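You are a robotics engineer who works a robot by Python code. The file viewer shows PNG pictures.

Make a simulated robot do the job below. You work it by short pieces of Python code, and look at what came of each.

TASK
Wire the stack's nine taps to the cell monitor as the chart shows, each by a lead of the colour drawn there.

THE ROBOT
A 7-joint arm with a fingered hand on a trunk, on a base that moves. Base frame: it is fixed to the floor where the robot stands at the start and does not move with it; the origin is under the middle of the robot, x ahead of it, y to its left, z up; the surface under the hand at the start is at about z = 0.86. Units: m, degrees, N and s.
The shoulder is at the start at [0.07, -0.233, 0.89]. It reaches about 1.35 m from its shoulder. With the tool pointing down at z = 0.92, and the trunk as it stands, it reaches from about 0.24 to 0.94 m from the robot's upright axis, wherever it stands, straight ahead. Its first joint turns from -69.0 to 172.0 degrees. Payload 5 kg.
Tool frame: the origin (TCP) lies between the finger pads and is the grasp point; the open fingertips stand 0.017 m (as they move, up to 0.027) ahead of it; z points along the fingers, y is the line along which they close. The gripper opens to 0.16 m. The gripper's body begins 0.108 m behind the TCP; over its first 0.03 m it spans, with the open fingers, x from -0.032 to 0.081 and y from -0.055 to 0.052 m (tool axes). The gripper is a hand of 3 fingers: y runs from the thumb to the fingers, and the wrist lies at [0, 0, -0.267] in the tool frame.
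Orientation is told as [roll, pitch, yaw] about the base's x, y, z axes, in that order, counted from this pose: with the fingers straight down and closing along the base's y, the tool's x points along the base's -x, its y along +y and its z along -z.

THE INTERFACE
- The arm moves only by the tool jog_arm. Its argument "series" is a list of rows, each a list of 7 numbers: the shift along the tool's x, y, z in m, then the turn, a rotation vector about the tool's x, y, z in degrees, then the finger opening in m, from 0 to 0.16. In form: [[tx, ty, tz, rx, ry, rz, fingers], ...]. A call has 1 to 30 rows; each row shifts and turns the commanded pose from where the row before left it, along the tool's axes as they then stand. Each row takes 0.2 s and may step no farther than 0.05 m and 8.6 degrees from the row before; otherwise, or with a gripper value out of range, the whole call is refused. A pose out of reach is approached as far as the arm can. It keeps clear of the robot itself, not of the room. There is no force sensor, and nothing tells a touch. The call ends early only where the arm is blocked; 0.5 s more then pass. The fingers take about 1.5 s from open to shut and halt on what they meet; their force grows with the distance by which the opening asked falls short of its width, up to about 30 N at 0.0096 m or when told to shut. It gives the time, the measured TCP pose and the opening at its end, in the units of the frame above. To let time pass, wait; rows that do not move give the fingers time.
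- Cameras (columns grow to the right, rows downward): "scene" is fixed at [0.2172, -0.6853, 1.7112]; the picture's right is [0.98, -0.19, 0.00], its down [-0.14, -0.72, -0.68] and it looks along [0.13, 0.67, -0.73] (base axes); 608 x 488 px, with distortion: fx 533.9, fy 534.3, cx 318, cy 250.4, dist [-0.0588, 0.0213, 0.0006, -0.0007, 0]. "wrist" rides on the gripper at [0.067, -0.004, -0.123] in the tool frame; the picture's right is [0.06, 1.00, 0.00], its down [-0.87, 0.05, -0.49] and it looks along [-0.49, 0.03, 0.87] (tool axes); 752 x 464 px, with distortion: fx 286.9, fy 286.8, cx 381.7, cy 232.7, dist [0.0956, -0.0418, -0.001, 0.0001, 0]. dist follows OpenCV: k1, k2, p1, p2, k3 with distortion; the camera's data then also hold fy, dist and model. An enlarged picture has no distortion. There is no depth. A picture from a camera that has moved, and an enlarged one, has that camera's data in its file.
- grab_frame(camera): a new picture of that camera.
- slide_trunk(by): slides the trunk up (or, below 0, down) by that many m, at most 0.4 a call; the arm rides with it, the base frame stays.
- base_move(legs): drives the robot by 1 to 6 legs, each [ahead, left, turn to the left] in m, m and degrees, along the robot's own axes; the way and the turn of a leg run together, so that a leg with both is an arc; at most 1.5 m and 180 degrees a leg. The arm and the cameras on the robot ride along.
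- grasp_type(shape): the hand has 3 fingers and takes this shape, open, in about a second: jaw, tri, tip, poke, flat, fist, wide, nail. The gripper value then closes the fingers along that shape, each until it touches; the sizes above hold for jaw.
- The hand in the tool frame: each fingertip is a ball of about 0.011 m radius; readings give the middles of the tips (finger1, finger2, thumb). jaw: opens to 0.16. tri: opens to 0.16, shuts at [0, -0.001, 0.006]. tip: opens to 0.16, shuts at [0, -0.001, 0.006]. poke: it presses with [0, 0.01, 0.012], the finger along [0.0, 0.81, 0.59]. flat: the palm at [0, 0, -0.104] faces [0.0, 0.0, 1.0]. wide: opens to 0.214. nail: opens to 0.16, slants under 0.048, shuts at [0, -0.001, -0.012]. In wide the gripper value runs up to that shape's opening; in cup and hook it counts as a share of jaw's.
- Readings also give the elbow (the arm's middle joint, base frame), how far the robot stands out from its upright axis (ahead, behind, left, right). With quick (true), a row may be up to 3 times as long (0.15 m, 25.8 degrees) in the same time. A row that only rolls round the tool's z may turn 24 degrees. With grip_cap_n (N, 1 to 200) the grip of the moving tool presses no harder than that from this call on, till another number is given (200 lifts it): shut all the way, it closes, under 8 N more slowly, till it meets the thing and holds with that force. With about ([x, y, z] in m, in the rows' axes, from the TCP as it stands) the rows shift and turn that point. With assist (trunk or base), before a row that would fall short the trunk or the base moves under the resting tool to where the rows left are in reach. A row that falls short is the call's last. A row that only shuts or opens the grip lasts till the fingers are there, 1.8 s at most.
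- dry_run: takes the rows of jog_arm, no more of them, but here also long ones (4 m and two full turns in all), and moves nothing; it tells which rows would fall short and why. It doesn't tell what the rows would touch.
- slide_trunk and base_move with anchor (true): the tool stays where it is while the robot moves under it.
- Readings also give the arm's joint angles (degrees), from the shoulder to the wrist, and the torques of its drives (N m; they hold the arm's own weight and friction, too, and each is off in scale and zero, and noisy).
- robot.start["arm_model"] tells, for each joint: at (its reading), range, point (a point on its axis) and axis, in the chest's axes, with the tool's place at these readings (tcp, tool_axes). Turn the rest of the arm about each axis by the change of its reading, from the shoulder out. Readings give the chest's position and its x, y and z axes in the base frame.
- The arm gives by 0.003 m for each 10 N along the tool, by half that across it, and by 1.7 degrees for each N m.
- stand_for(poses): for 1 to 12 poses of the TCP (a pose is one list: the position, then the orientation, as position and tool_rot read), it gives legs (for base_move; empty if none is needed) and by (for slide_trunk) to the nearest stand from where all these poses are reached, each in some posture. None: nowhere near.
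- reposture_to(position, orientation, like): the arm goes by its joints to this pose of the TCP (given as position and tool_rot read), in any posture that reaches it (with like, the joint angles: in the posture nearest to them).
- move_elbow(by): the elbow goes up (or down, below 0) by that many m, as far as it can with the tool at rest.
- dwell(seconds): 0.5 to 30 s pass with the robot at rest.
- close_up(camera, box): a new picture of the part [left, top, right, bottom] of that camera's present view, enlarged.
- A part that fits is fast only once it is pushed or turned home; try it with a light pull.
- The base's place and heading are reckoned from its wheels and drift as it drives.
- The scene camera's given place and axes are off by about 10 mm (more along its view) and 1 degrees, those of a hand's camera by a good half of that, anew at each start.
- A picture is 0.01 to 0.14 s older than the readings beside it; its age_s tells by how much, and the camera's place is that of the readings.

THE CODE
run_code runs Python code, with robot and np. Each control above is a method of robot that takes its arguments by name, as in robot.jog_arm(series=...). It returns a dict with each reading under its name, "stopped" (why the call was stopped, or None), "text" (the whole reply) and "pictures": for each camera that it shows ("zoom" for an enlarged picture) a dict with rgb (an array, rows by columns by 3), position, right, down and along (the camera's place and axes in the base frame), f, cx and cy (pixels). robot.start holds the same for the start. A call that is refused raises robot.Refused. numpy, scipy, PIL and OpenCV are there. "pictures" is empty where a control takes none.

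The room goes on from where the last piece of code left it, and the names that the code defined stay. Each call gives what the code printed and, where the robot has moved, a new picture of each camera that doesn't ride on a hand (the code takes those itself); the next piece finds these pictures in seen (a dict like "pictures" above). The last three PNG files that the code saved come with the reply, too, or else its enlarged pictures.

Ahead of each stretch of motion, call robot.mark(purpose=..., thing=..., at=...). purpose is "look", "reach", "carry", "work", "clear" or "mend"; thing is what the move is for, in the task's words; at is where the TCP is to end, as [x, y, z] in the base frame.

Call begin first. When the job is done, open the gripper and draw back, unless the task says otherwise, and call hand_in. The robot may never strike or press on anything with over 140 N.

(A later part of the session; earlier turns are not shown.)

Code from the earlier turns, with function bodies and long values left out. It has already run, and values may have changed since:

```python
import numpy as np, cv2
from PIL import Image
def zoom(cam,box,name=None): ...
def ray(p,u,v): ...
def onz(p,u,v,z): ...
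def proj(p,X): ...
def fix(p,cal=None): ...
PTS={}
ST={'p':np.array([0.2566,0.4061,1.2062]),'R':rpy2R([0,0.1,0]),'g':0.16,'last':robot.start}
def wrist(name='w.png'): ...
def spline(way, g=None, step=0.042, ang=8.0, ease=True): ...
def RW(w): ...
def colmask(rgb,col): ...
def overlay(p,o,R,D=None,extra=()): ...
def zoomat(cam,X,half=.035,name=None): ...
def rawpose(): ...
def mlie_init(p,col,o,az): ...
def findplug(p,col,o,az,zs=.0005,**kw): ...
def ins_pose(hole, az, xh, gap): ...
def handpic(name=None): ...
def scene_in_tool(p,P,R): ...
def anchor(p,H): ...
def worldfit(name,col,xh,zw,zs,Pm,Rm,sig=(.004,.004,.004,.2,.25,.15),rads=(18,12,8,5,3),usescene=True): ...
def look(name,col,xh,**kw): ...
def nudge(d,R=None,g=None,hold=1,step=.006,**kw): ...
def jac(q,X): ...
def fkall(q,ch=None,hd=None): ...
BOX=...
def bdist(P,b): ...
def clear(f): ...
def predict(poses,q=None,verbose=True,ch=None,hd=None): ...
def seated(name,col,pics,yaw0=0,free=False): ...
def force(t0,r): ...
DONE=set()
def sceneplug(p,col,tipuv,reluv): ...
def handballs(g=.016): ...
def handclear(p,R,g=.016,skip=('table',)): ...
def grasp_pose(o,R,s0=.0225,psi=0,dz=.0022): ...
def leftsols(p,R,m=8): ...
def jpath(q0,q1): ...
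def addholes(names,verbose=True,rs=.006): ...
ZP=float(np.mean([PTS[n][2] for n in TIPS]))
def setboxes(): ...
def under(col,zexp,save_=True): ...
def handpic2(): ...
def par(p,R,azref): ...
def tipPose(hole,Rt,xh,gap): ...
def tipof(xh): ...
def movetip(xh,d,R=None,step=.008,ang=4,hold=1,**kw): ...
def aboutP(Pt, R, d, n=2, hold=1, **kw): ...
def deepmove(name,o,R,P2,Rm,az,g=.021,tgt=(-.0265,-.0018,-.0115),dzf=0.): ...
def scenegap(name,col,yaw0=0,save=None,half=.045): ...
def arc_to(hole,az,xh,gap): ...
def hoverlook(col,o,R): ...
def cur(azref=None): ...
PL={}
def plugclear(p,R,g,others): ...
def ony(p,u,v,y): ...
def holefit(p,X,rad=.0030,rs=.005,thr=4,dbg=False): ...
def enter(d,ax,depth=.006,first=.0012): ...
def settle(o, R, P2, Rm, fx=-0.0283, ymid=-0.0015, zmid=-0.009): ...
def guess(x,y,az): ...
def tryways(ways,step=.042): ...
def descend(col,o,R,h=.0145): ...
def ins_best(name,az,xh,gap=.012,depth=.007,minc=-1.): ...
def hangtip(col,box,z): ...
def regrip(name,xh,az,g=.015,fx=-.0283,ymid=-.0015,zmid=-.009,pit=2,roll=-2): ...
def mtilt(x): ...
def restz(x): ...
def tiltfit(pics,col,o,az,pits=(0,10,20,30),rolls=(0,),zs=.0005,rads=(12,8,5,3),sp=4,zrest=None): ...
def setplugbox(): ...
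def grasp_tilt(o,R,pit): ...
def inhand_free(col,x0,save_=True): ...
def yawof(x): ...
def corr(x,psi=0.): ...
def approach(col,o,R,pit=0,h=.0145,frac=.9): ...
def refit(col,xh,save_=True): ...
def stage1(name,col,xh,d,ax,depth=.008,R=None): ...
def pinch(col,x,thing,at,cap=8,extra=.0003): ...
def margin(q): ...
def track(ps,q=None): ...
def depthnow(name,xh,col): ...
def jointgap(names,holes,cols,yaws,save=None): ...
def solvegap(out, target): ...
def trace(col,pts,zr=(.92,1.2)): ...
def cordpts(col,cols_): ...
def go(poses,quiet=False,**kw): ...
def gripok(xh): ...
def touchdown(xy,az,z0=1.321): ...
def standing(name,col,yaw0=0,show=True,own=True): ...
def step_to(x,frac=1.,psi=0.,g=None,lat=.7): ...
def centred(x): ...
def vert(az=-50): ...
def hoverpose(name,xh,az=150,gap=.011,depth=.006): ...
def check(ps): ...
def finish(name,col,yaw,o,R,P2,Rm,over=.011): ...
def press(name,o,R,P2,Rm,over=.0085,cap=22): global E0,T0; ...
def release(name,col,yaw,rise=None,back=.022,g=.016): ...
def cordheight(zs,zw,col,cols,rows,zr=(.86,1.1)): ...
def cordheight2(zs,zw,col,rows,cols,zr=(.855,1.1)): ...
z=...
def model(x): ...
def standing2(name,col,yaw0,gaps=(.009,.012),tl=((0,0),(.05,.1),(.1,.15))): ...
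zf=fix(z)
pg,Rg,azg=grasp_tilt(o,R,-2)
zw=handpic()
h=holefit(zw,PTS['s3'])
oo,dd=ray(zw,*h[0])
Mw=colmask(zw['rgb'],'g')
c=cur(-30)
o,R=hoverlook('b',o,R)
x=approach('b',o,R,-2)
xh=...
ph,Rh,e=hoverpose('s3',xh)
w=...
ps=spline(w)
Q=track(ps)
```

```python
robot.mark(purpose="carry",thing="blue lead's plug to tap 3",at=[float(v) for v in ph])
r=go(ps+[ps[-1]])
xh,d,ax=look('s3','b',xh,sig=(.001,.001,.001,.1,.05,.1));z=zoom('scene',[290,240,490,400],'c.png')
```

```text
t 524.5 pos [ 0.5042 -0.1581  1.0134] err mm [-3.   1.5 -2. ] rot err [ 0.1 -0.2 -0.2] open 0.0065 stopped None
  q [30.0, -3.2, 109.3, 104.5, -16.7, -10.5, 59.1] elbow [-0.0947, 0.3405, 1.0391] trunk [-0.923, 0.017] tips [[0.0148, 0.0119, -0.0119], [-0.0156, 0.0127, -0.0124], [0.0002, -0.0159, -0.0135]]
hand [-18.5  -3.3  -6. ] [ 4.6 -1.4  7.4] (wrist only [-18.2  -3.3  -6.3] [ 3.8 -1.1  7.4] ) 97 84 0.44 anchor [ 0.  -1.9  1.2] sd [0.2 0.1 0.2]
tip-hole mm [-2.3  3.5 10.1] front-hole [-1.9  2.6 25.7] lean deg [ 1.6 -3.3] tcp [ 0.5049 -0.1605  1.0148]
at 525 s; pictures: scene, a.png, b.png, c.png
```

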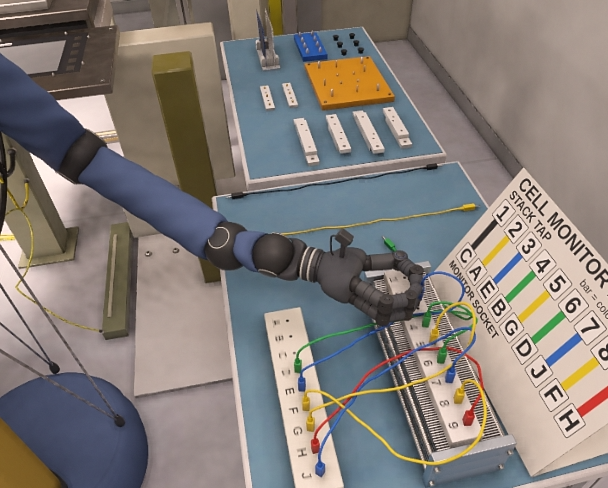

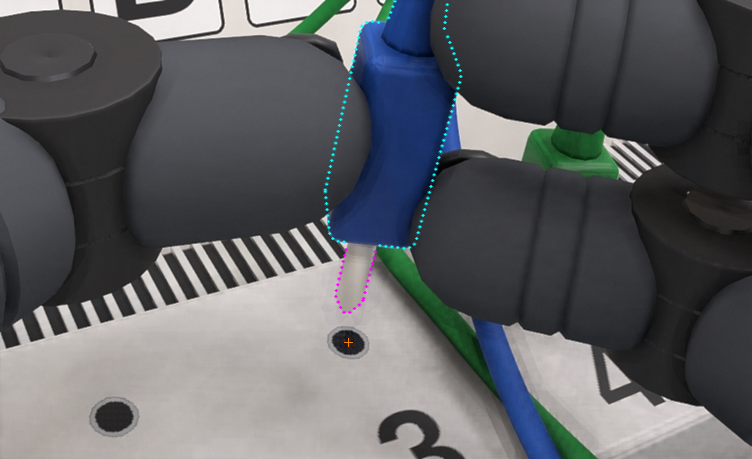

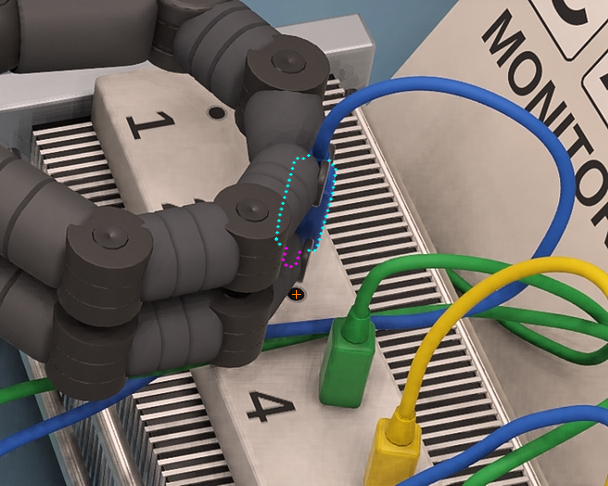

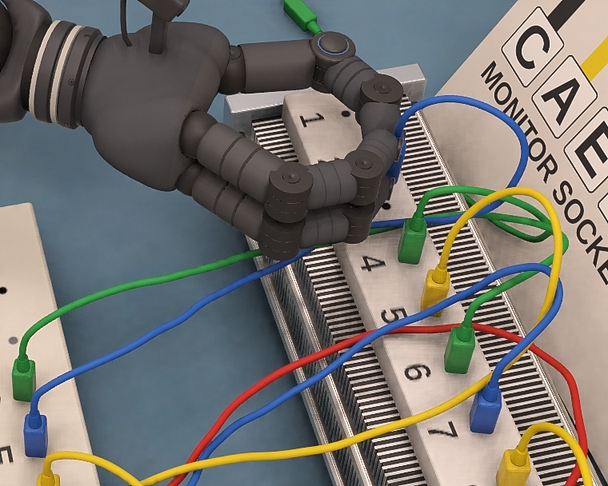

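```python
zw=handpic();Pm,Rm=rawpose();zs=zoomat('scene',PTS['s3']+[0,-.015,0],.03,'b.png')
h=holefit(zw,PTS['s3']);oo,dd=ray(zw,*h[0]);e_=(PTS['s3']-oo)-((PTS['s3']-oo)@dd)*dd;zw['position']=zw['position']+e_;P2=Pm+e_
for col,rows in (('g',(260,300,340,380,440)),('b',(335,370,410,450))):
    Mw=colmask(zw['rgb'],col);Ms=cv2.GaussianBlur(colmask(zs['rgb'],col),(0,0),3)
    for v in rows:
        m=Mw[v,370:620];u=(m*np.arange(250)).sum()/m.sum()+370
        zz=np.arange(.971,.99,.0005);P=np.array([onz(zw,u,v,z_) for z_ in zz]);U=proj(zs,P)
        val=cv2.remap(Ms,U[:,0].astype(np.float32)[None],U[:,1].astype(np.float32)[None],cv2.INTER_LINEAR)[0]
        print(col,v,round(u),np.round(P[np.argmax(val)],4),round(float(val.max()),2),'at strip',np.round(onz(zw,u,v,.9723),4))
B=handballs(.0065);Pw=P2-d-[0,0,.006]+B[:,:3]@Rm.T
for i in range(15,25): print(np.round(Pw[i],4),round(B[i,3]*1000,1),'bottom',round((Pw[i,2]-B[i,3]-.9705)*1000,1))
```

```text
g 260 396 [ 0.5145 -0.1751  0.971 ] 1.0 at strip [ 0.5133 -0.1741  0.9723]
g 300 428 [ 0.5046 -0.1749  0.971 ] 0.49 at strip [ 0.5035 -0.1739  0.9723]
g 340 462 [ 0.4949 -0.1748  0.9715] 0.81 at strip [ 0.4943 -0.1742  0.9723]
g 380 487 [ 0.4872 -0.174   0.971 ] 0.75 at strip [ 0.4864 -0.173   0.9723]
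g 440 566 [ 0.4726 -0.1762  0.9735] 0.0 at strip [ 0.4732 -0.1771  0.9723]
b 335 491 [ 0.4898 -0.1749  0.9775] 0.95 at strip [ 0.4935 -0.1791  0.9723]
b 370 504 [ 0.4855 -0.1749  0.9745] 0.03 at strip [ 0.487  -0.1766  0.9723]
b 410 521 [ 0.4807 -0.1754  0.971 ] 0.0 at strip [ 0.4799 -0.1744  0.9723]
b 450 541 [ 0.474  -0.1736  0.971 ] 0.0 at strip [ 0.4733 -0.1726  0.9723]
[ 0.4891 -0.1704  0.9852] 10.8 bottom 3.9
[ 0.4836 -0.1739  0.9858] 11.5 bottom 3.8
[ 0.4781 -0.1773  0.9864] 12.2 bottom 3.7
[ 0.4727 -0.1807  0.987 ] 12.8 bottom 3.7
[ 0.4672 -0.1842  0.9876] 13.5 bottom 3.6
[ 0.4672 -0.1842  0.9876] 13.5 bottom 3.6
[ 0.4568 -0.1833  0.9882] 14.4 bottom 3.3
[ 0.4463 -0.1824  0.9889] 15.2 bottom 3.1
[ 0.4358 -0.1815  0.9895] 16.1 bottom 2.9
[ 0.4254 -0.1805  0.9901] 17.0 bottom 2.6
at 525 s; pictures: b.png
```

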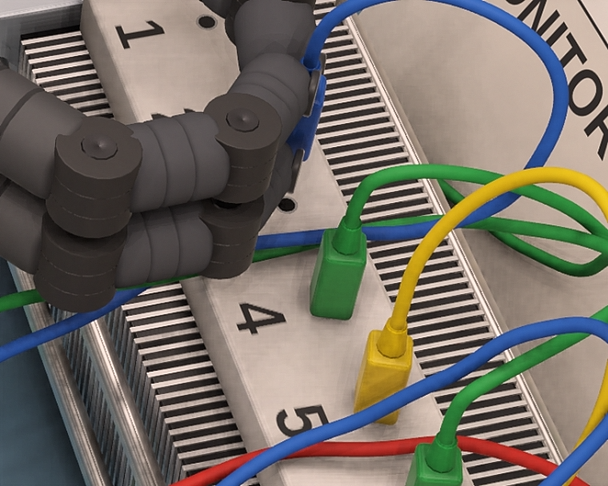

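```python
xh2,d,ax,d2=stage1('s3','b',xh,d,ax,depth=.008)
```

```text
hand [-18.1  -3.3  -6.4] [ 3.6 -0.9  7.4] (wrist only [-18.4  -3.3  -6.1] [ 4.  -1.2  7.4] ) 88 82 0.31 anchor [ 0.9 -1.5  1.6] sd [0.1 0.1 0.2]
tip-hole mm [ 2.6 -2.3  1.6] front-hole [ 2.9 -3.2 17.2] lean deg [ 1.1 -3.1] tcp [ 0.51   -0.1666  1.0059]
CHECK [ 0.0026 -0.0022]
at 525 s; pictures: scene, a.png, b.png
```

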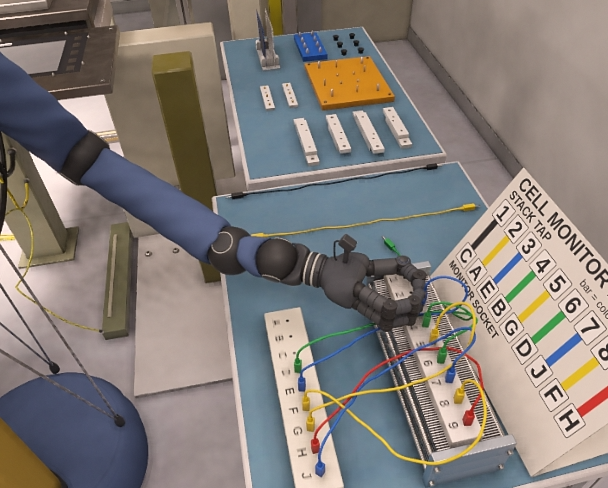

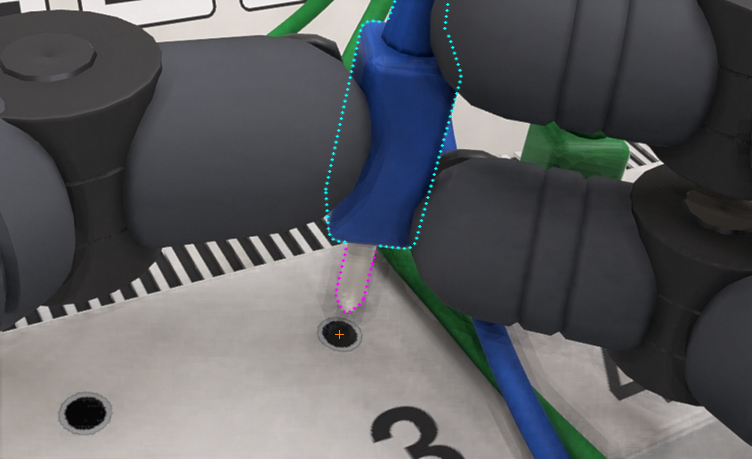

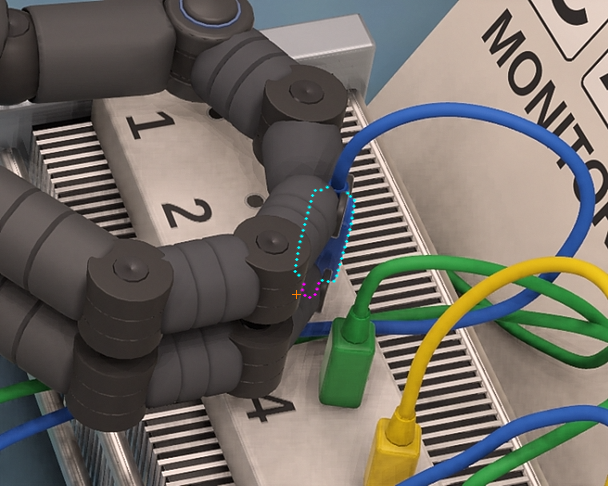

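```python
print(np.round((rawpose()[0]-ST['p'])*1000,1))
r=movetip(xh2,(-d+ax*.002)*[.8,.8,1],quiet=True)
xh,d,ax=look('s3','b',xh2,sig=(.001,.001,.0007,.1,.04,.1));print(np.round((rawpose()[0]-ST['p'])*1000,1))
```

```text
[-0.4 -1.8 -3.8]
hand [-18.6  -3.3  -5.8] [ 4.6 -1.6  7.5] (wrist only [-18.2  -3.4  -6.4] [ 4.  -1.6  7.6] ) 81 74 0.39 anchor [-0.4 -1.6  0.7] sd [0.2 0.1 0.2]
tip-hole mm [-0.8 -0.7  3.6] front-hole [-0.4 -1.6 19.2] lean deg [ 1.7 -3.6] tcp [ 0.5063 -0.1647  1.0084]
[-0.9 -1.7 -0.7]
at 526 s; pictures: scene, a.png, b.png
```

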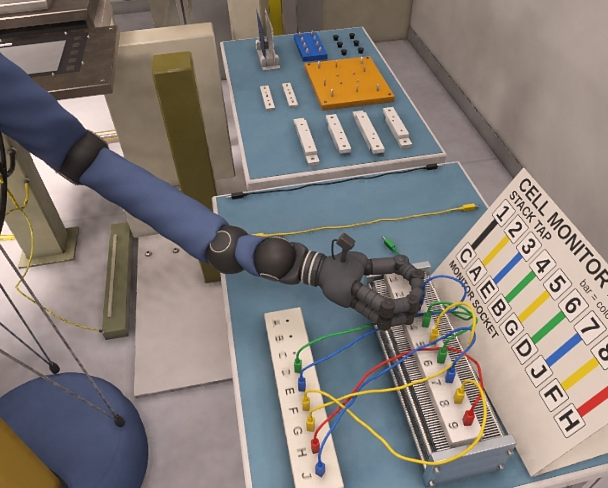

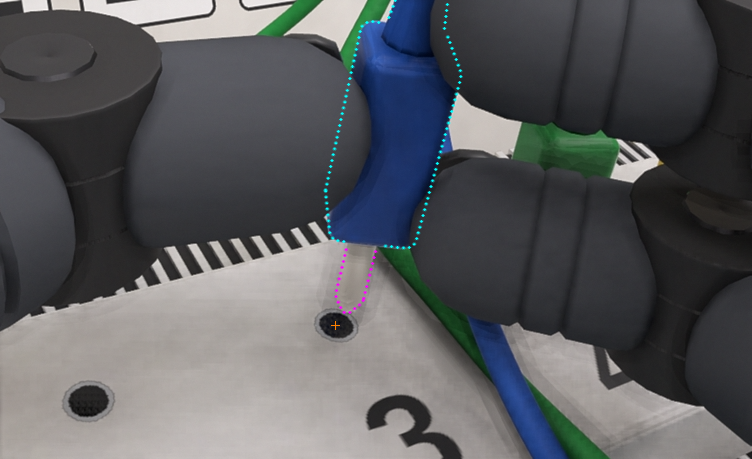

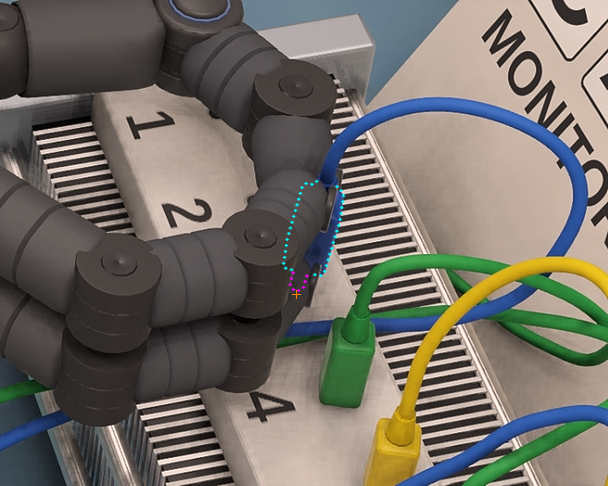

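```python
robot.mark(purpose="work",thing="plug into tap 3",at=[float(v) for v in ST['p']-[0,0,.009]])
r=enter(d,ax,depth=.007)
xh2,d2=depthnow('s3',xh,'b');z=zoomat('scene',PTS['s3']+[0,0,.018],.035,'b.png')
```

```text
t 526.9 pos [ 0.5071 -0.1618  0.9984] err mm [-1.  -1.4  0.6] rot err [-0.1 -0.2 -0.3] open 0.0065 stopped None
  q [29.6, -2.8, 109.9, 102.3, -17.3, -8.7, 58.9] elbow [-0.0932, 0.3356, 1.0371] trunk [-0.923, 0.017] tips [[0.015, 0.0122, -0.013], [-0.0156, 0.0127, -0.0124], [0.0002, -0.0159, -0.0135]]
  force on hand N [-0.5 -0.9  7.3]
hand [-18.3  -3.   -5.9] [ 4.1 -1.8  6.6] tip-hole [-0.6 -0.1 -5.4] lean [ 2.2 -2.7] anchor [ 0.  -3.3  1.1] 52 51
at 527 s; pictures: scene, a.png, b.png
```

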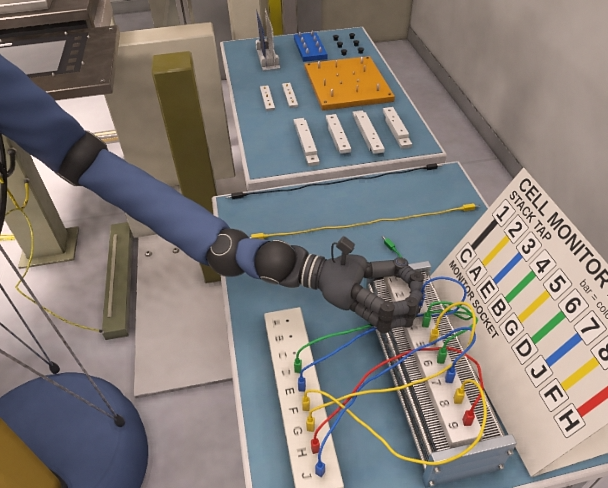

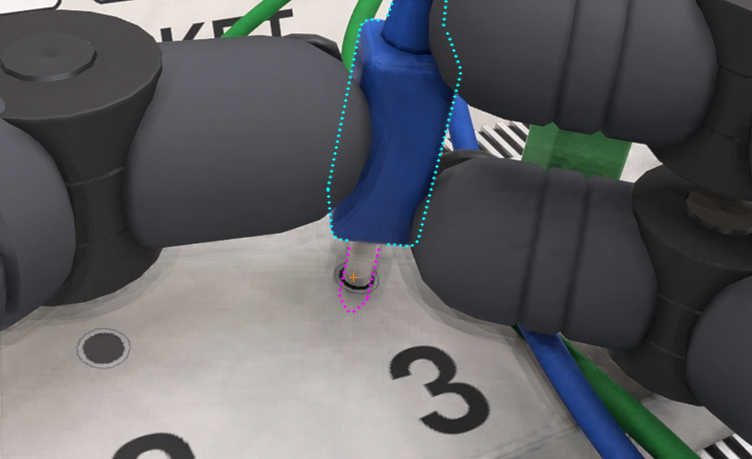

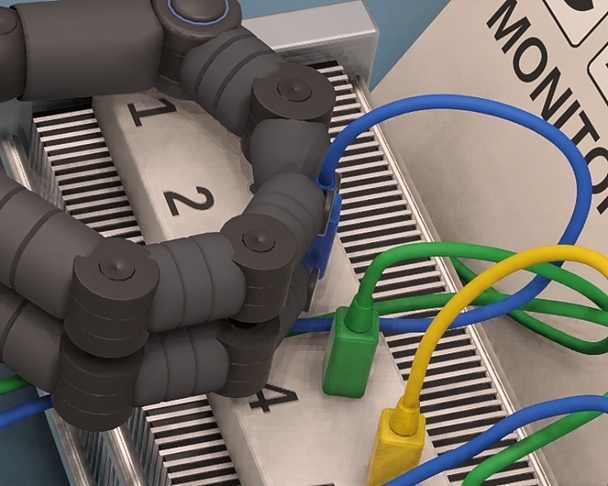

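```python
r=go(regrip('s3',xh2,150,fx=-.0295,ymid=-.0007,zmid=-.008,pit=7,roll=-2))
o,R,P2,Rm=standing2('s3','b',-24,gaps=(.010,),tl=((0,0),(.06,.06)));print(handclear(P2,Rm,.014), settle(o,R,P2,Rm,fx=-.029)*1000)
```

```text
move [ 3.6 -1.6 10.2] [('s4', 4.7), ('strip', 14.5)]
t 528.2 pos [ 0.5116 -0.1629  1.0075] err mm [-0.1 -0.9 -0.5] rot err [-0.1 -0.4  0.1] open 0.0164 stopped None
  q [31.5, -1.8, 109.7, 105.3, -15.2, -17.3, 60.8] elbow [-0.0796, 0.3469, 1.0481] trunk [-0.923, 0.017] tips [[0.0149, 0.0184, -0.0119], [-0.0145, 0.0187, -0.0124], [0.0007, -0.0196, -0.0134]]
9.0 [-31.9   1.    4.2] [-0.2 -0.4] 106 81 0.54
9.0 [-31.9   1.    4.2] [-0.2 -0.4] 106 82 0.49
in tool [-28.1  -1.4  -7.4] [-2.1  2.4  0.7]
[('s4', 3.0), ('strip', 11.7), ('stack', 25.7)] [ 0.5756 -0.6444  0.8201]
at 528 s; pictures: scene, a.png, b.png
```

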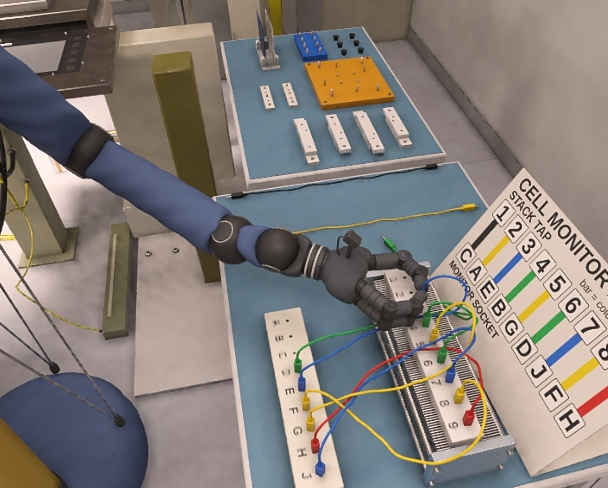

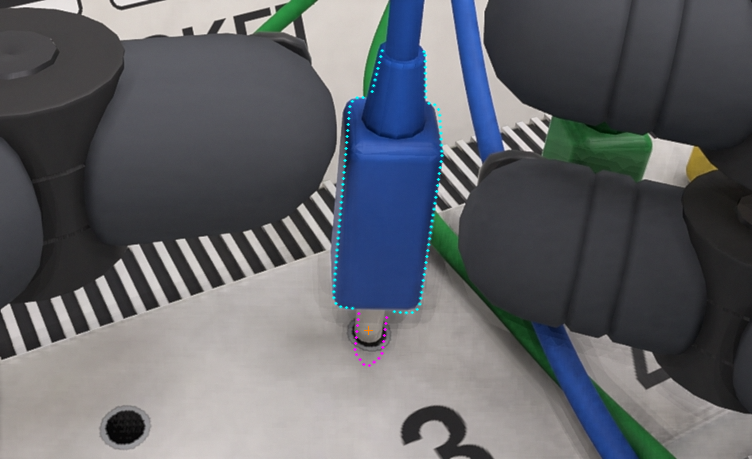

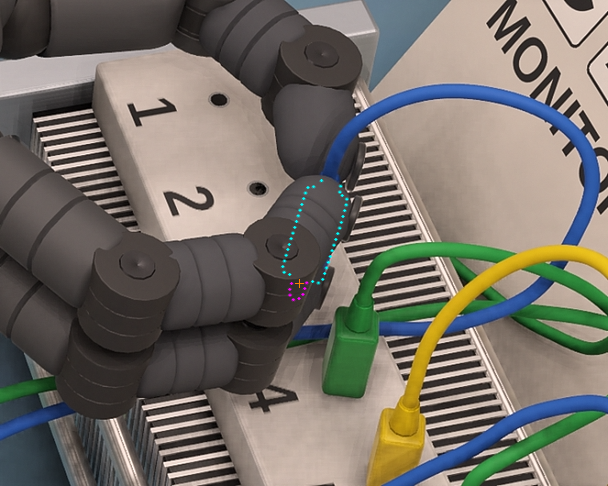

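```python
F,tr=press('s3',o,R,P2,Rm,over=.012)
o,R,P2,Rm=standing('s3','b',-22,own=False)
```

```text
t 532.0 pos [ 0.5094 -0.1628  0.9967] err mm [-0.9 -1.1  8.9] rot err [-0.1 -0.5 -0. ] open 0.0032 stopped None
  q [31.0, -1.8, 109.9, 103.8, -15.2, -16.0, 60.9] elbow [-0.0816, 0.3407, 1.0444] trunk [-0.923, 0.017] tips [[0.0147, 0.0071, -0.0117], [-0.0149, 0.0129, -0.0124], [-0.0008, -0.0153, -0.0141]]
  force on hand N [-1.3  1.8 23. ]
gap 9.0 travel [ -3.2   0.8 -10.8] yield 10.3
s3 gap mm 0.43 yaw -22 tilt [-0.4  0.3] off [ 0.   -0.01] 53 50 0.35 sd 0.26
anchors [[0.8, -2.6, 1.2]] plug in tool [-26.9  -2.2  -7.4] [7.3 6.5 0.9] tcp [ 0.5103 -0.1649  0.9969]
at 532 s; pictures: scene, c.png, a.png, b.png
```

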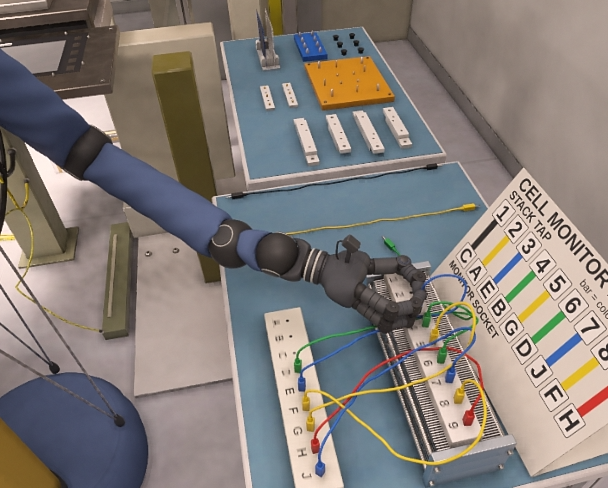

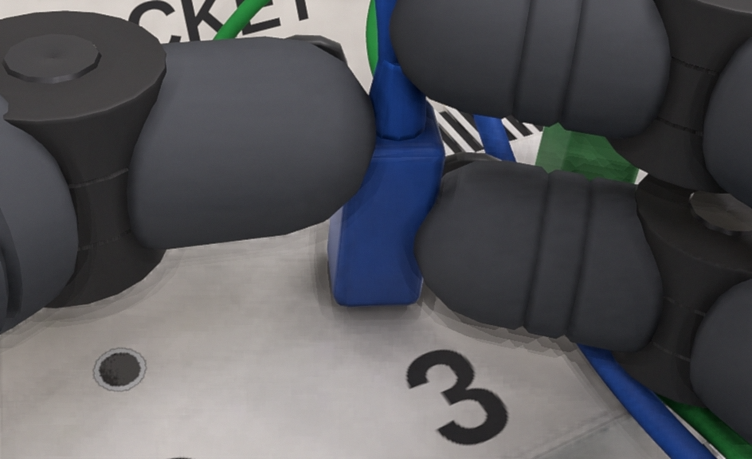

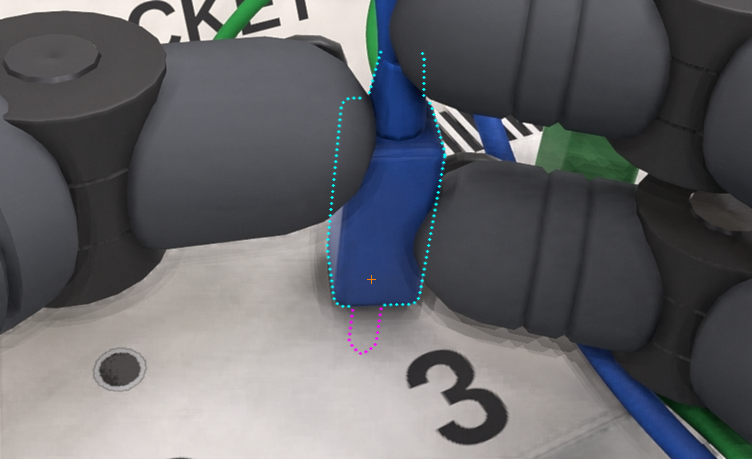

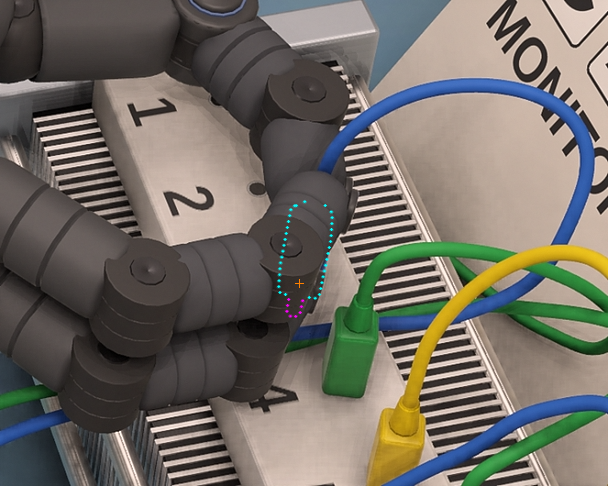

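```python
o,R,P2,Rm=release('s3','b',-22)
if o[2]-PTS['s3'][2]<.0007: DONE.add('s3');setplugbox()
print(DONE)
z=zoom('scene',[210,150,330,246],'c.png')
```

```text
rise 11.8
  force on hand N [ 1.4 -2.8  1.4]
s3 gap mm 0.17 yaw -24 tilt [-0.1  0.3] off [0.03 0.02] 126 105 0.25 sd 0.17
anchors [[-0.0, -1.4, 0.4]] plug in tool [-31.5  -2.6  16.2] [6.2 6.8 1. ] tcp [ 0.4905 -0.1538  1.004 ]
{'mH', 's6', 's5', 'mJ', 'mE', 'mD', 's7', 'mG', 's3', 's4', 'mF', 's9', 's8'}
at 534 s; pictures: scene, a.png, b.png, c.png
```

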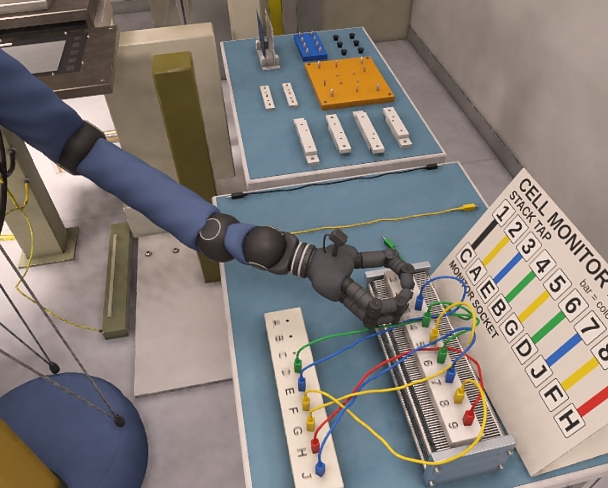

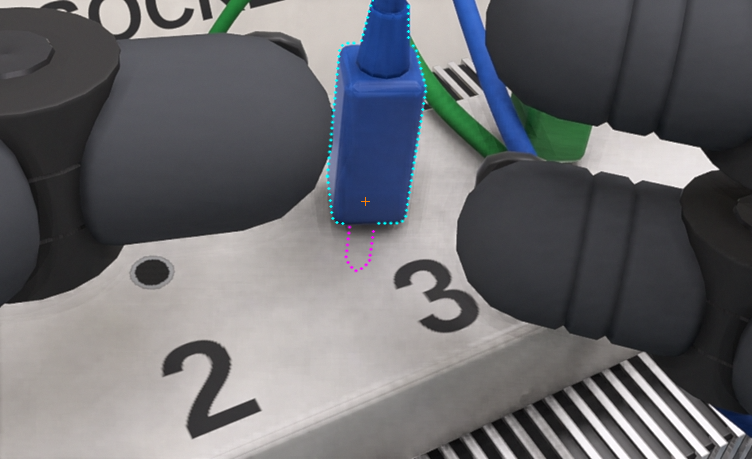

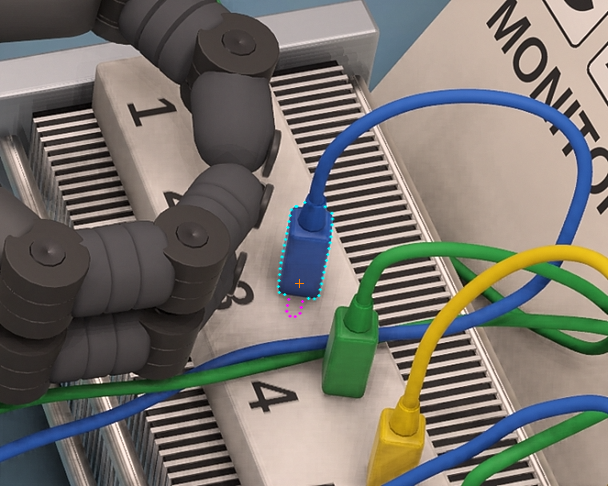

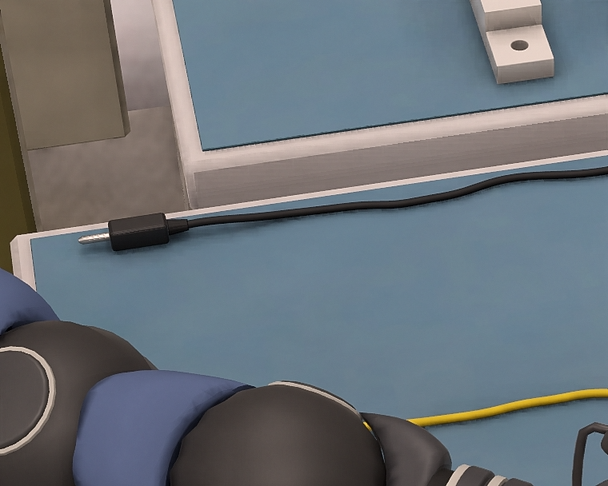

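```python
z=zoomat('scene',[.225,.345,ZP],.04)
Image.fromarray(z['rgb']).save('b.png')
zk=fix(z) if False else z
print(proj(z,[.20,.34,ZP]))
zz=fix(zoom('scene',[210,150,330,246]))
print(onz(zz,79,241,ZP),onz(zz,188,223,ZP))
print('table corner',onz(zz,13,236,.863),onz(zz,300,195,.863),onz(zz,600,157,.863))
for h in (.86,.88,.9,.92): print(h,onz(zz,190,172,h),onz(zz,600,122,h))
print(zz['rgb'][232,135],zz['rgb'][222,135],zz['rgb'][260,135],zz['rgb'][212,135],zz['rgb'][250,135])
```

```text
[[248.6064 263.7803]]
[0.201  0.3395 0.8667] [0.2538 0.341  0.8667]
table corner [0.17   0.3549 0.863 ] [0.3102 0.3543 0.863 ] [0.4601 0.3498 0.863 ]
0.86 [0.2597 0.3882 0.86  ] [0.4673 0.381  0.86  ]
0.88 [0.2588 0.3629 0.88  ] [0.4615 0.3559 0.88  ]
0.9 [0.258  0.3376 0.9   ] [0.4557 0.3307 0.9   ]
0.92 [0.2571 0.3123 0.92  ] [0.4499 0.3056 0.92  ]
[52 49 48] [64 57 55] [ 92 111 125] [112  99  91] [42 52 59]
at 534 s; pictures: b.png
```

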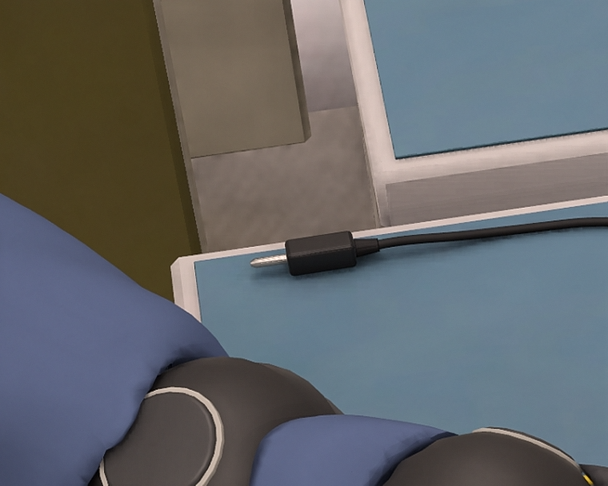

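```python
o,R=sceneplug(z,'k',(250,264),(379,244));Image.fromarray(overlay(z,o,R)).save('a.png');PL['Kw']=(o,R)
pg,Rg,azg=grasp_tilt(o,R,-2);print(pg,azg)
BOX['side']=([.257,.36,0],[.9,1.3,.882])
B=handballs(.019);Pw=pg+B[:,:3]@Rg.T;print('side worst case',((bdist(Pw,(np.array(BOX['side'][0]),np.array(BOX['side'][1])))-B[:,3]).min()*1000))
wq=par(np.r_[pg[:2],.925],Rg,0);print(wq)
c=cur(-30)
w=[c,[.455,-.12,1.04,-36,76,-4,.019],[.36,.06,1.09,-48,42,-20,.019],[.26,.27,1.02,-50,8,-44,.019],[pg[0],pg[1],.925,-50,0,-50-azg,.019]]
ps=spline(w);ps[-1]=(np.r_[pg[:2],.925],Rg,.019);print(check(ps));print(min(handclear(p,R_,.019)[0][1] for p,R_,g in ps))
Q=track(ps);print(np.round(Q[::3]))
```

```text
k front [0.2159 0.3399 0.8666] az 0.5 pitch 0.1 74 65 0.32
[0.2327 0.3391 0.8611] 0.4973673473916312
side worst case 8.04130763741558
[0.23270259531681664, 0.33909211417490664, 0.925, 0.4973673473916449, -2.0, 0.0, 0.016]
16 every row is in reach [ 84. -10. 118. 116.  67. -16. -42.] margin 12 (100, 'stack')
True
45.4
[[ 38.  -6. 109. 114.  -7. -23.  53.]
 [ 59. -10. 104. 126.  23. -29.  16.]
 [ 76. -10. 102. 130.  46. -21. -16.]
 [ 85. -11. 105. 129.  59. -15. -34.]
 [ 88. -11. 112. 124.  66. -14. -43.]
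 [ 84. -10. 118. 116.  67. -16. -42.]]
at 534 s; pictures: scene, a.png
```

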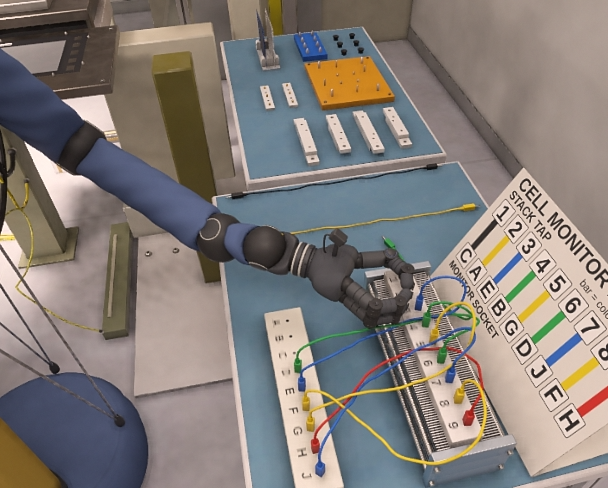

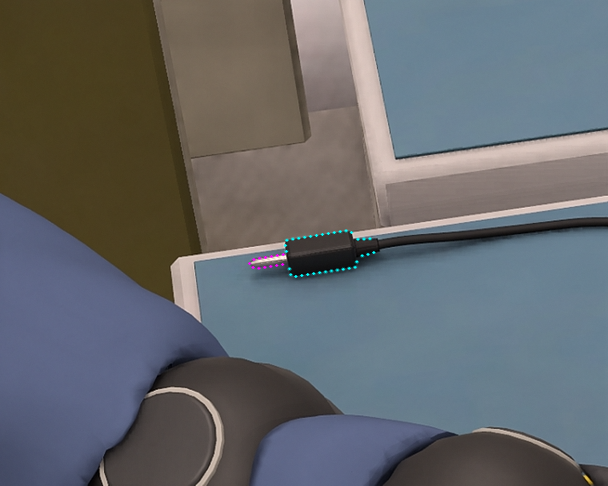

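```python
robot.mark(purpose="reach",thing="plug of the black lead",at=[float(v) for v in pg])
r=go(ps)
o,R=hoverlook('k',o,R);pw=wrist('b.png')
```

```text
t 537.8 pos [0.2312 0.3376 0.9248] err mm [-1.5 -1.5 -0.2] rot err [-0.1 -0.2  0. ] open 0.0183 stopped None
  q [83.0, -10.9, 116.1, 116.5, 69.2, -17.2, -42.2] elbow [-0.0321, 0.6281, 1.4473] trunk [-0.923, 0.017] tips [[0.0155, 0.0208, -0.0118], [-0.0158, 0.0191, -0.0124], [-0.0008, -0.0216, -0.0138]]
k front [0.2155 0.3418 0.8665] az 0.3 pitch -0.4 122 114 0.28
at 538 s; pictures: scene, a.png, b.png
```

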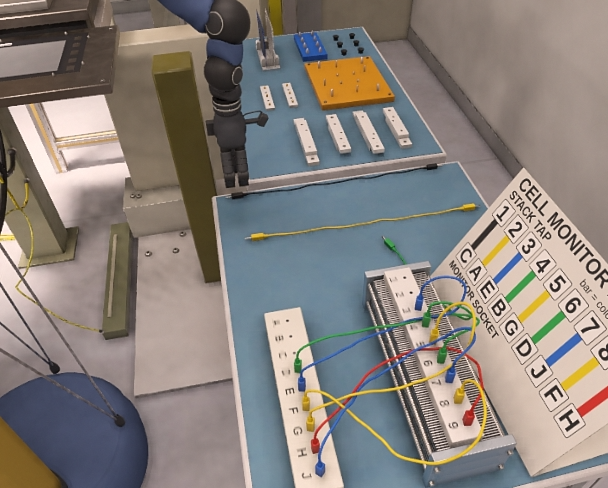

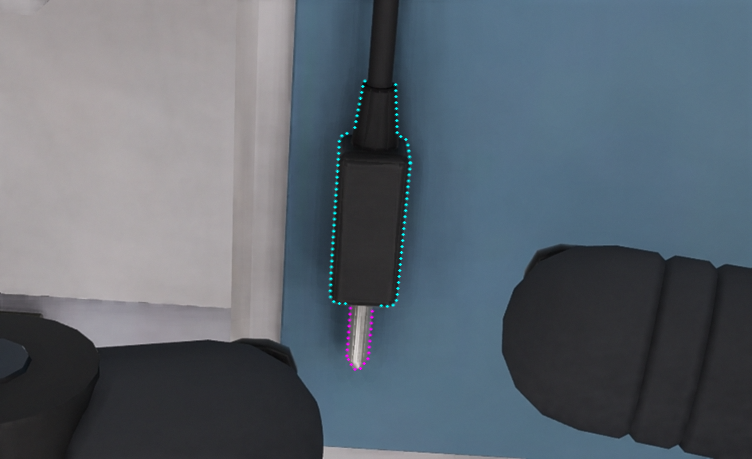

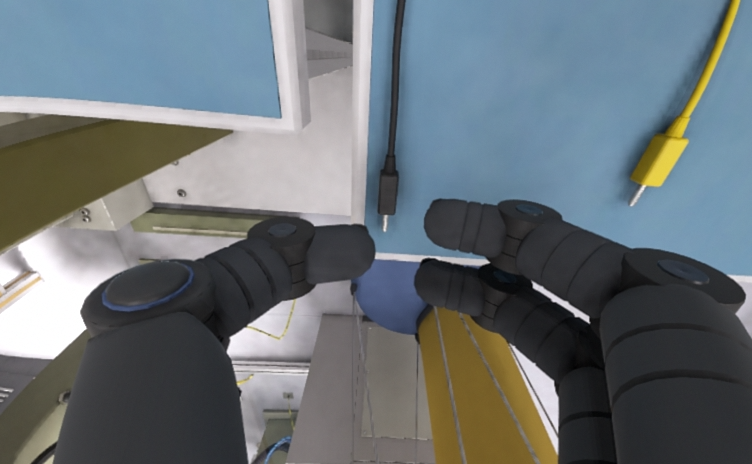

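```python
x=approach('k',o,R,-2)
print(centred(x))
```

```text
k in hand [-17.7  -1.1  10.3] [-2.   1.2  0.3] 128 113 0.34
corr [-0.7 -0.  15.3] 0.3
k in hand [-18.7  -1.1  -3.8] [-1.4  0.8  0.3] 134 118 0.43
corr [-1.7 -0.   1.2] 0.3 None
True
at 540 s; pictures: scene, a.png
```

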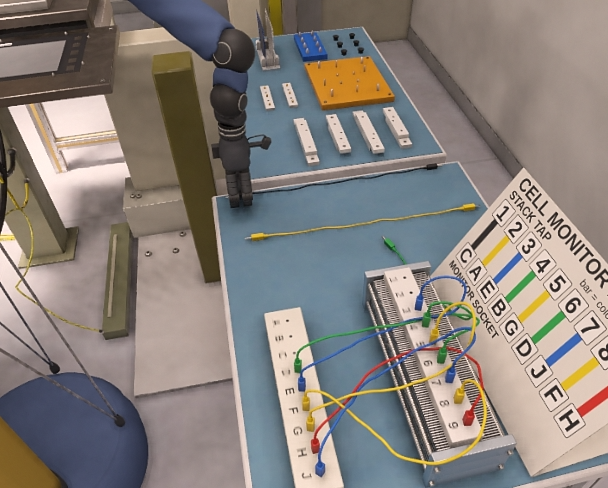

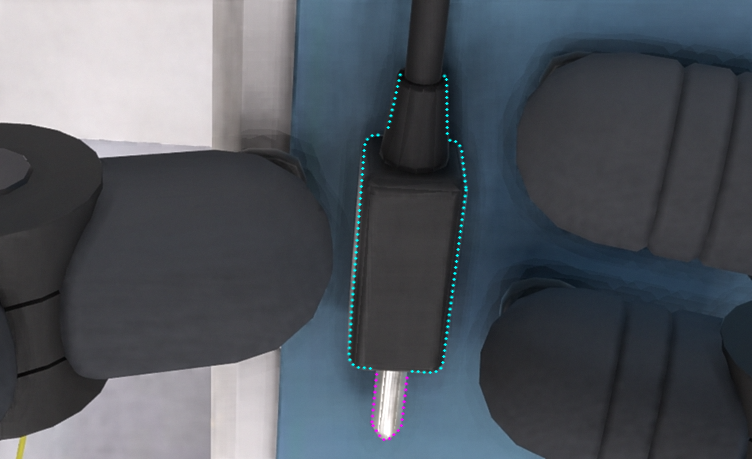

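```python
xh=pinch('k',x,"black lead's plug to monitor socket C",PTS['mC']+[0,0,.025])
```

```text
t 542.3 pos [0.2322 0.3392 0.8855] err mm [-0.2 -2.5  0.1] rot err [ 0.  -0.3  0.2] open 0.0066 stopped None
  q [79.8, -10.9, 117.4, 113.1, 67.6, -19.7, -39.0] elbow [-0.0349, 0.6208, 1.4146] trunk [-0.923, 0.017] tips [[0.0151, 0.0126, -0.0123], [-0.0153, 0.0128, -0.0115], [-0.0001, -0.0164, -0.014]]
k in hand [-17.8  -2.8  -6.5] [6.2 0.1 5.7] tip [-33.3  -4.4  -6.5] 94 86 0.26
at 542 s; pictures: scene, a.png
```

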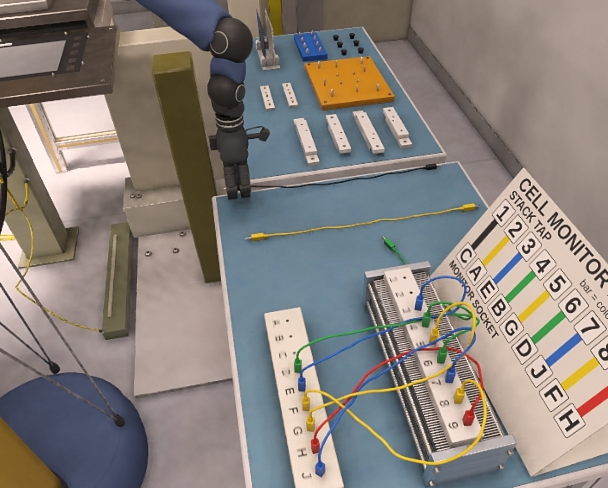

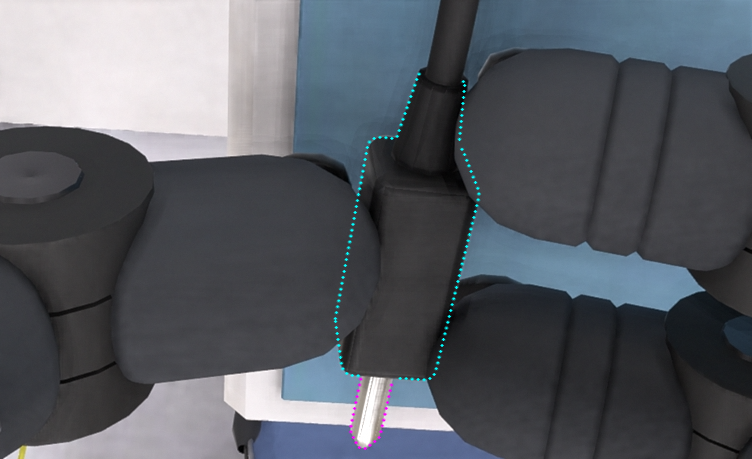

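```python
c=vert(-50);print(c)
w=[c,[.265,.325,1.04,-50,0,-46,0],[.33,.305,1.21,-50,0,-34,0],[.36,.30,1.31,-50,0,-22,0]]
ps=spline(w,ease=False)
w2=[[*ps[-1][0],-50,0,-22,0],[.365,.295,1.355,-50,0,-16,0],[.355,.26,1.385,-50,0,-8,0],[.33,.19,1.39,-50,0,0,0]]
ps2=spline(w2,step=.018)
if check(ps+ps2):
    r=go(ps+ps2);z=zoom('scene',[250,150,450,310],'a.png')
```

```text
[0.2324495770386871, 0.34167049707485414, 0.8853956021319812, -50, 0, -50.31845390006487, 0.0]
22 every row is in reach [121.   1.  87. 123.  74.  27. -16.] margin 10 (150, 'side')
t 547.8 pos [0.3292 0.1892 1.3879] err mm [-0.8 -0.8 -2.1] rot err [-0.2 -0.1 -0. ] open 0.0067 stopped None
  q [125.7, 0.1, 90.1, 123.4, 68.0, 28.8, -17.0] elbow [0.02, 0.4898, 1.8584] trunk [-0.923, 0.017] tips [[0.0151, 0.0126, -0.0123], [-0.0153, 0.0128, -0.0115], [0.0001, -0.0164, -0.0129]]
at 548 s; pictures: scene, a.png
```

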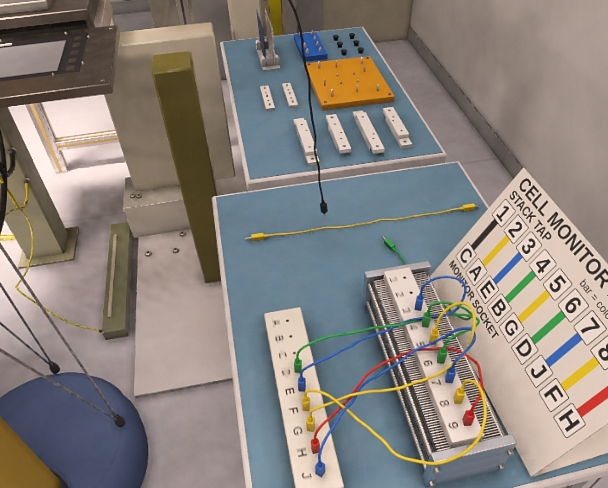

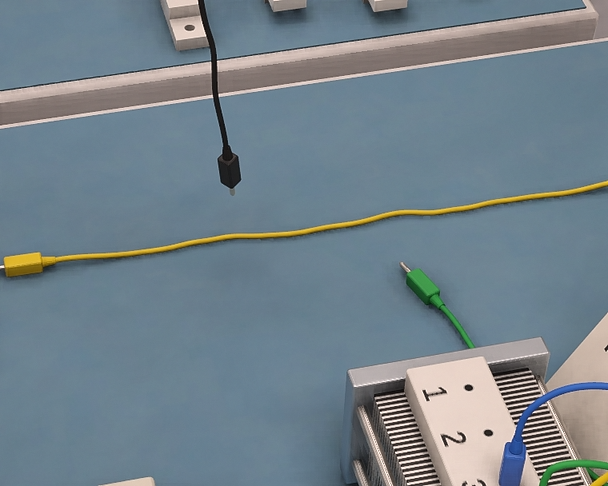

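```python
ST['last']=robot.dwell(seconds=2.5)
for i in range(5):
    t=hangtip('k',(280,180,370,262),.955);print(None if t is None else np.round(t,3))
xh=refit('k',xh)
ph,Rh,e=hoverpose('mC',xh);print(e)
```

```text
[0.37  0.12  0.955]
[0.37  0.12  0.955]
[0.37  0.12  0.955]
[0.37  0.12  0.955]
[0.369 0.12  0.955]
k in hand [-17.4  -3.   -7.2] [ 4.6 -0.5  5.9] tip [-32.9  -4.6  -7.4] 97 91 0.4
tilt 1.2 pitch 0.0 roll -5.0 [('monitor', -0.7), ('mD', 5.8), ('mE', 34.1)]
[0.2873077487858479, -0.1605260132570644, 0.9504056451550904, -30.0, 90.0, -4.999999999999999, 0.0]
at 553 s; pictures: scene, a.png
```

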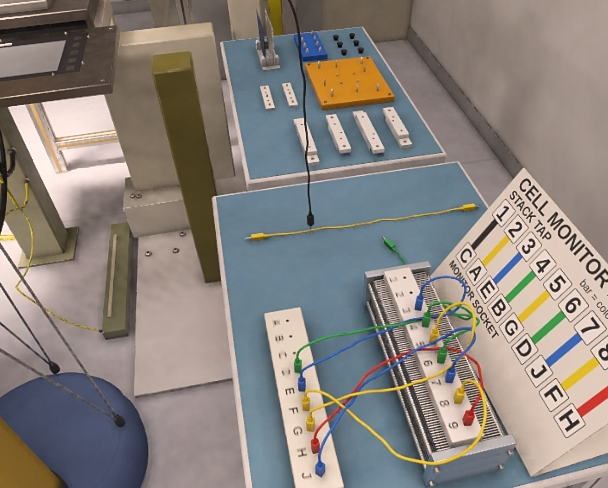

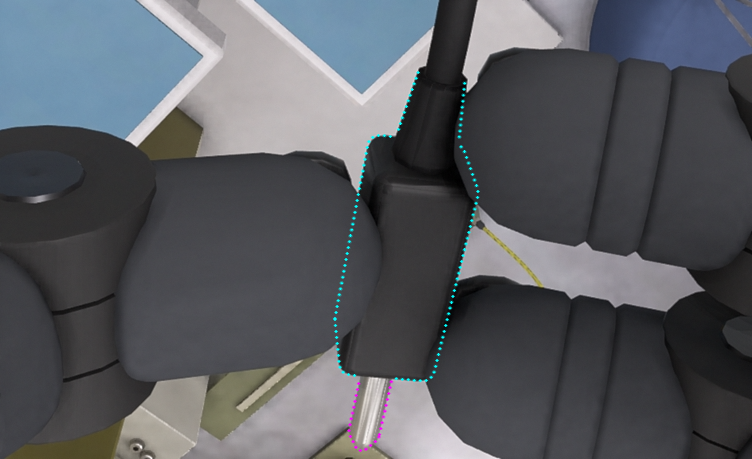

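```python
P,w0=touchdown((.335,.195),-50)
w=[w0,[.325,.08,1.215,-54,30,0,0],[.305,-.05,1.10,-48,64,-2,0],[.29,-.135,1.005,-34,86,e[5],0],e[:6]+[0]]
ps=spline(w);print(min(handclear(p,R_,.007)[0][1] for p,R_,g in ps))
if check(P+ps):
    robot.mark(purpose="carry",thing="black lead's plug to monitor socket C",at=[float(v) for v in ph])
    r=go(P+ps+[ps[-1]])
    xh,d,ax=look('mC','k',xh,sig=(.001,.001,.001,.1,.05,.1),usescene=False)
```

```text
8.2
19 every row is in reach [ 26. -19. 123. 113. -29.   0.  71.] margin 4 (51, 'table')
t 558.3 pos [ 0.2885 -0.1574  0.9487] err mm [ 1.2  3.1 -1.7] rot err [ 0.3 -0.2  0.1] open 0.0057 stopped None
  q [34.9, -11.8, 136.2, 112.0, -43.2, -2.8, 66.1] elbow [-0.1672, 0.4071, 1.0603] trunk [-0.923, 0.017] tips [[0.015, 0.0118, -0.0117], [-0.0154, 0.0116, -0.0119], [0.0001, -0.0164, -0.0129]]
hand [-18.1  -3.5  -7.4] [ 4.9 -3.6  8.2] (wrist only [-18.1  -3.5  -7.4] [ 4.9 -3.6  8.2] ) 68 67 0.24 anchor [ 0.2 -0.6  0.5] sd [0.6 0.1 0.6]
tip-hole mm [ 0.7  4.6 10.1] front-hole [ 1.2  3.3 25.6] lean deg [ 1.7 -4.8] tcp [ 0.2883 -0.1604  0.9498]
at 558 s; pictures: scene, a.png, b.png
```

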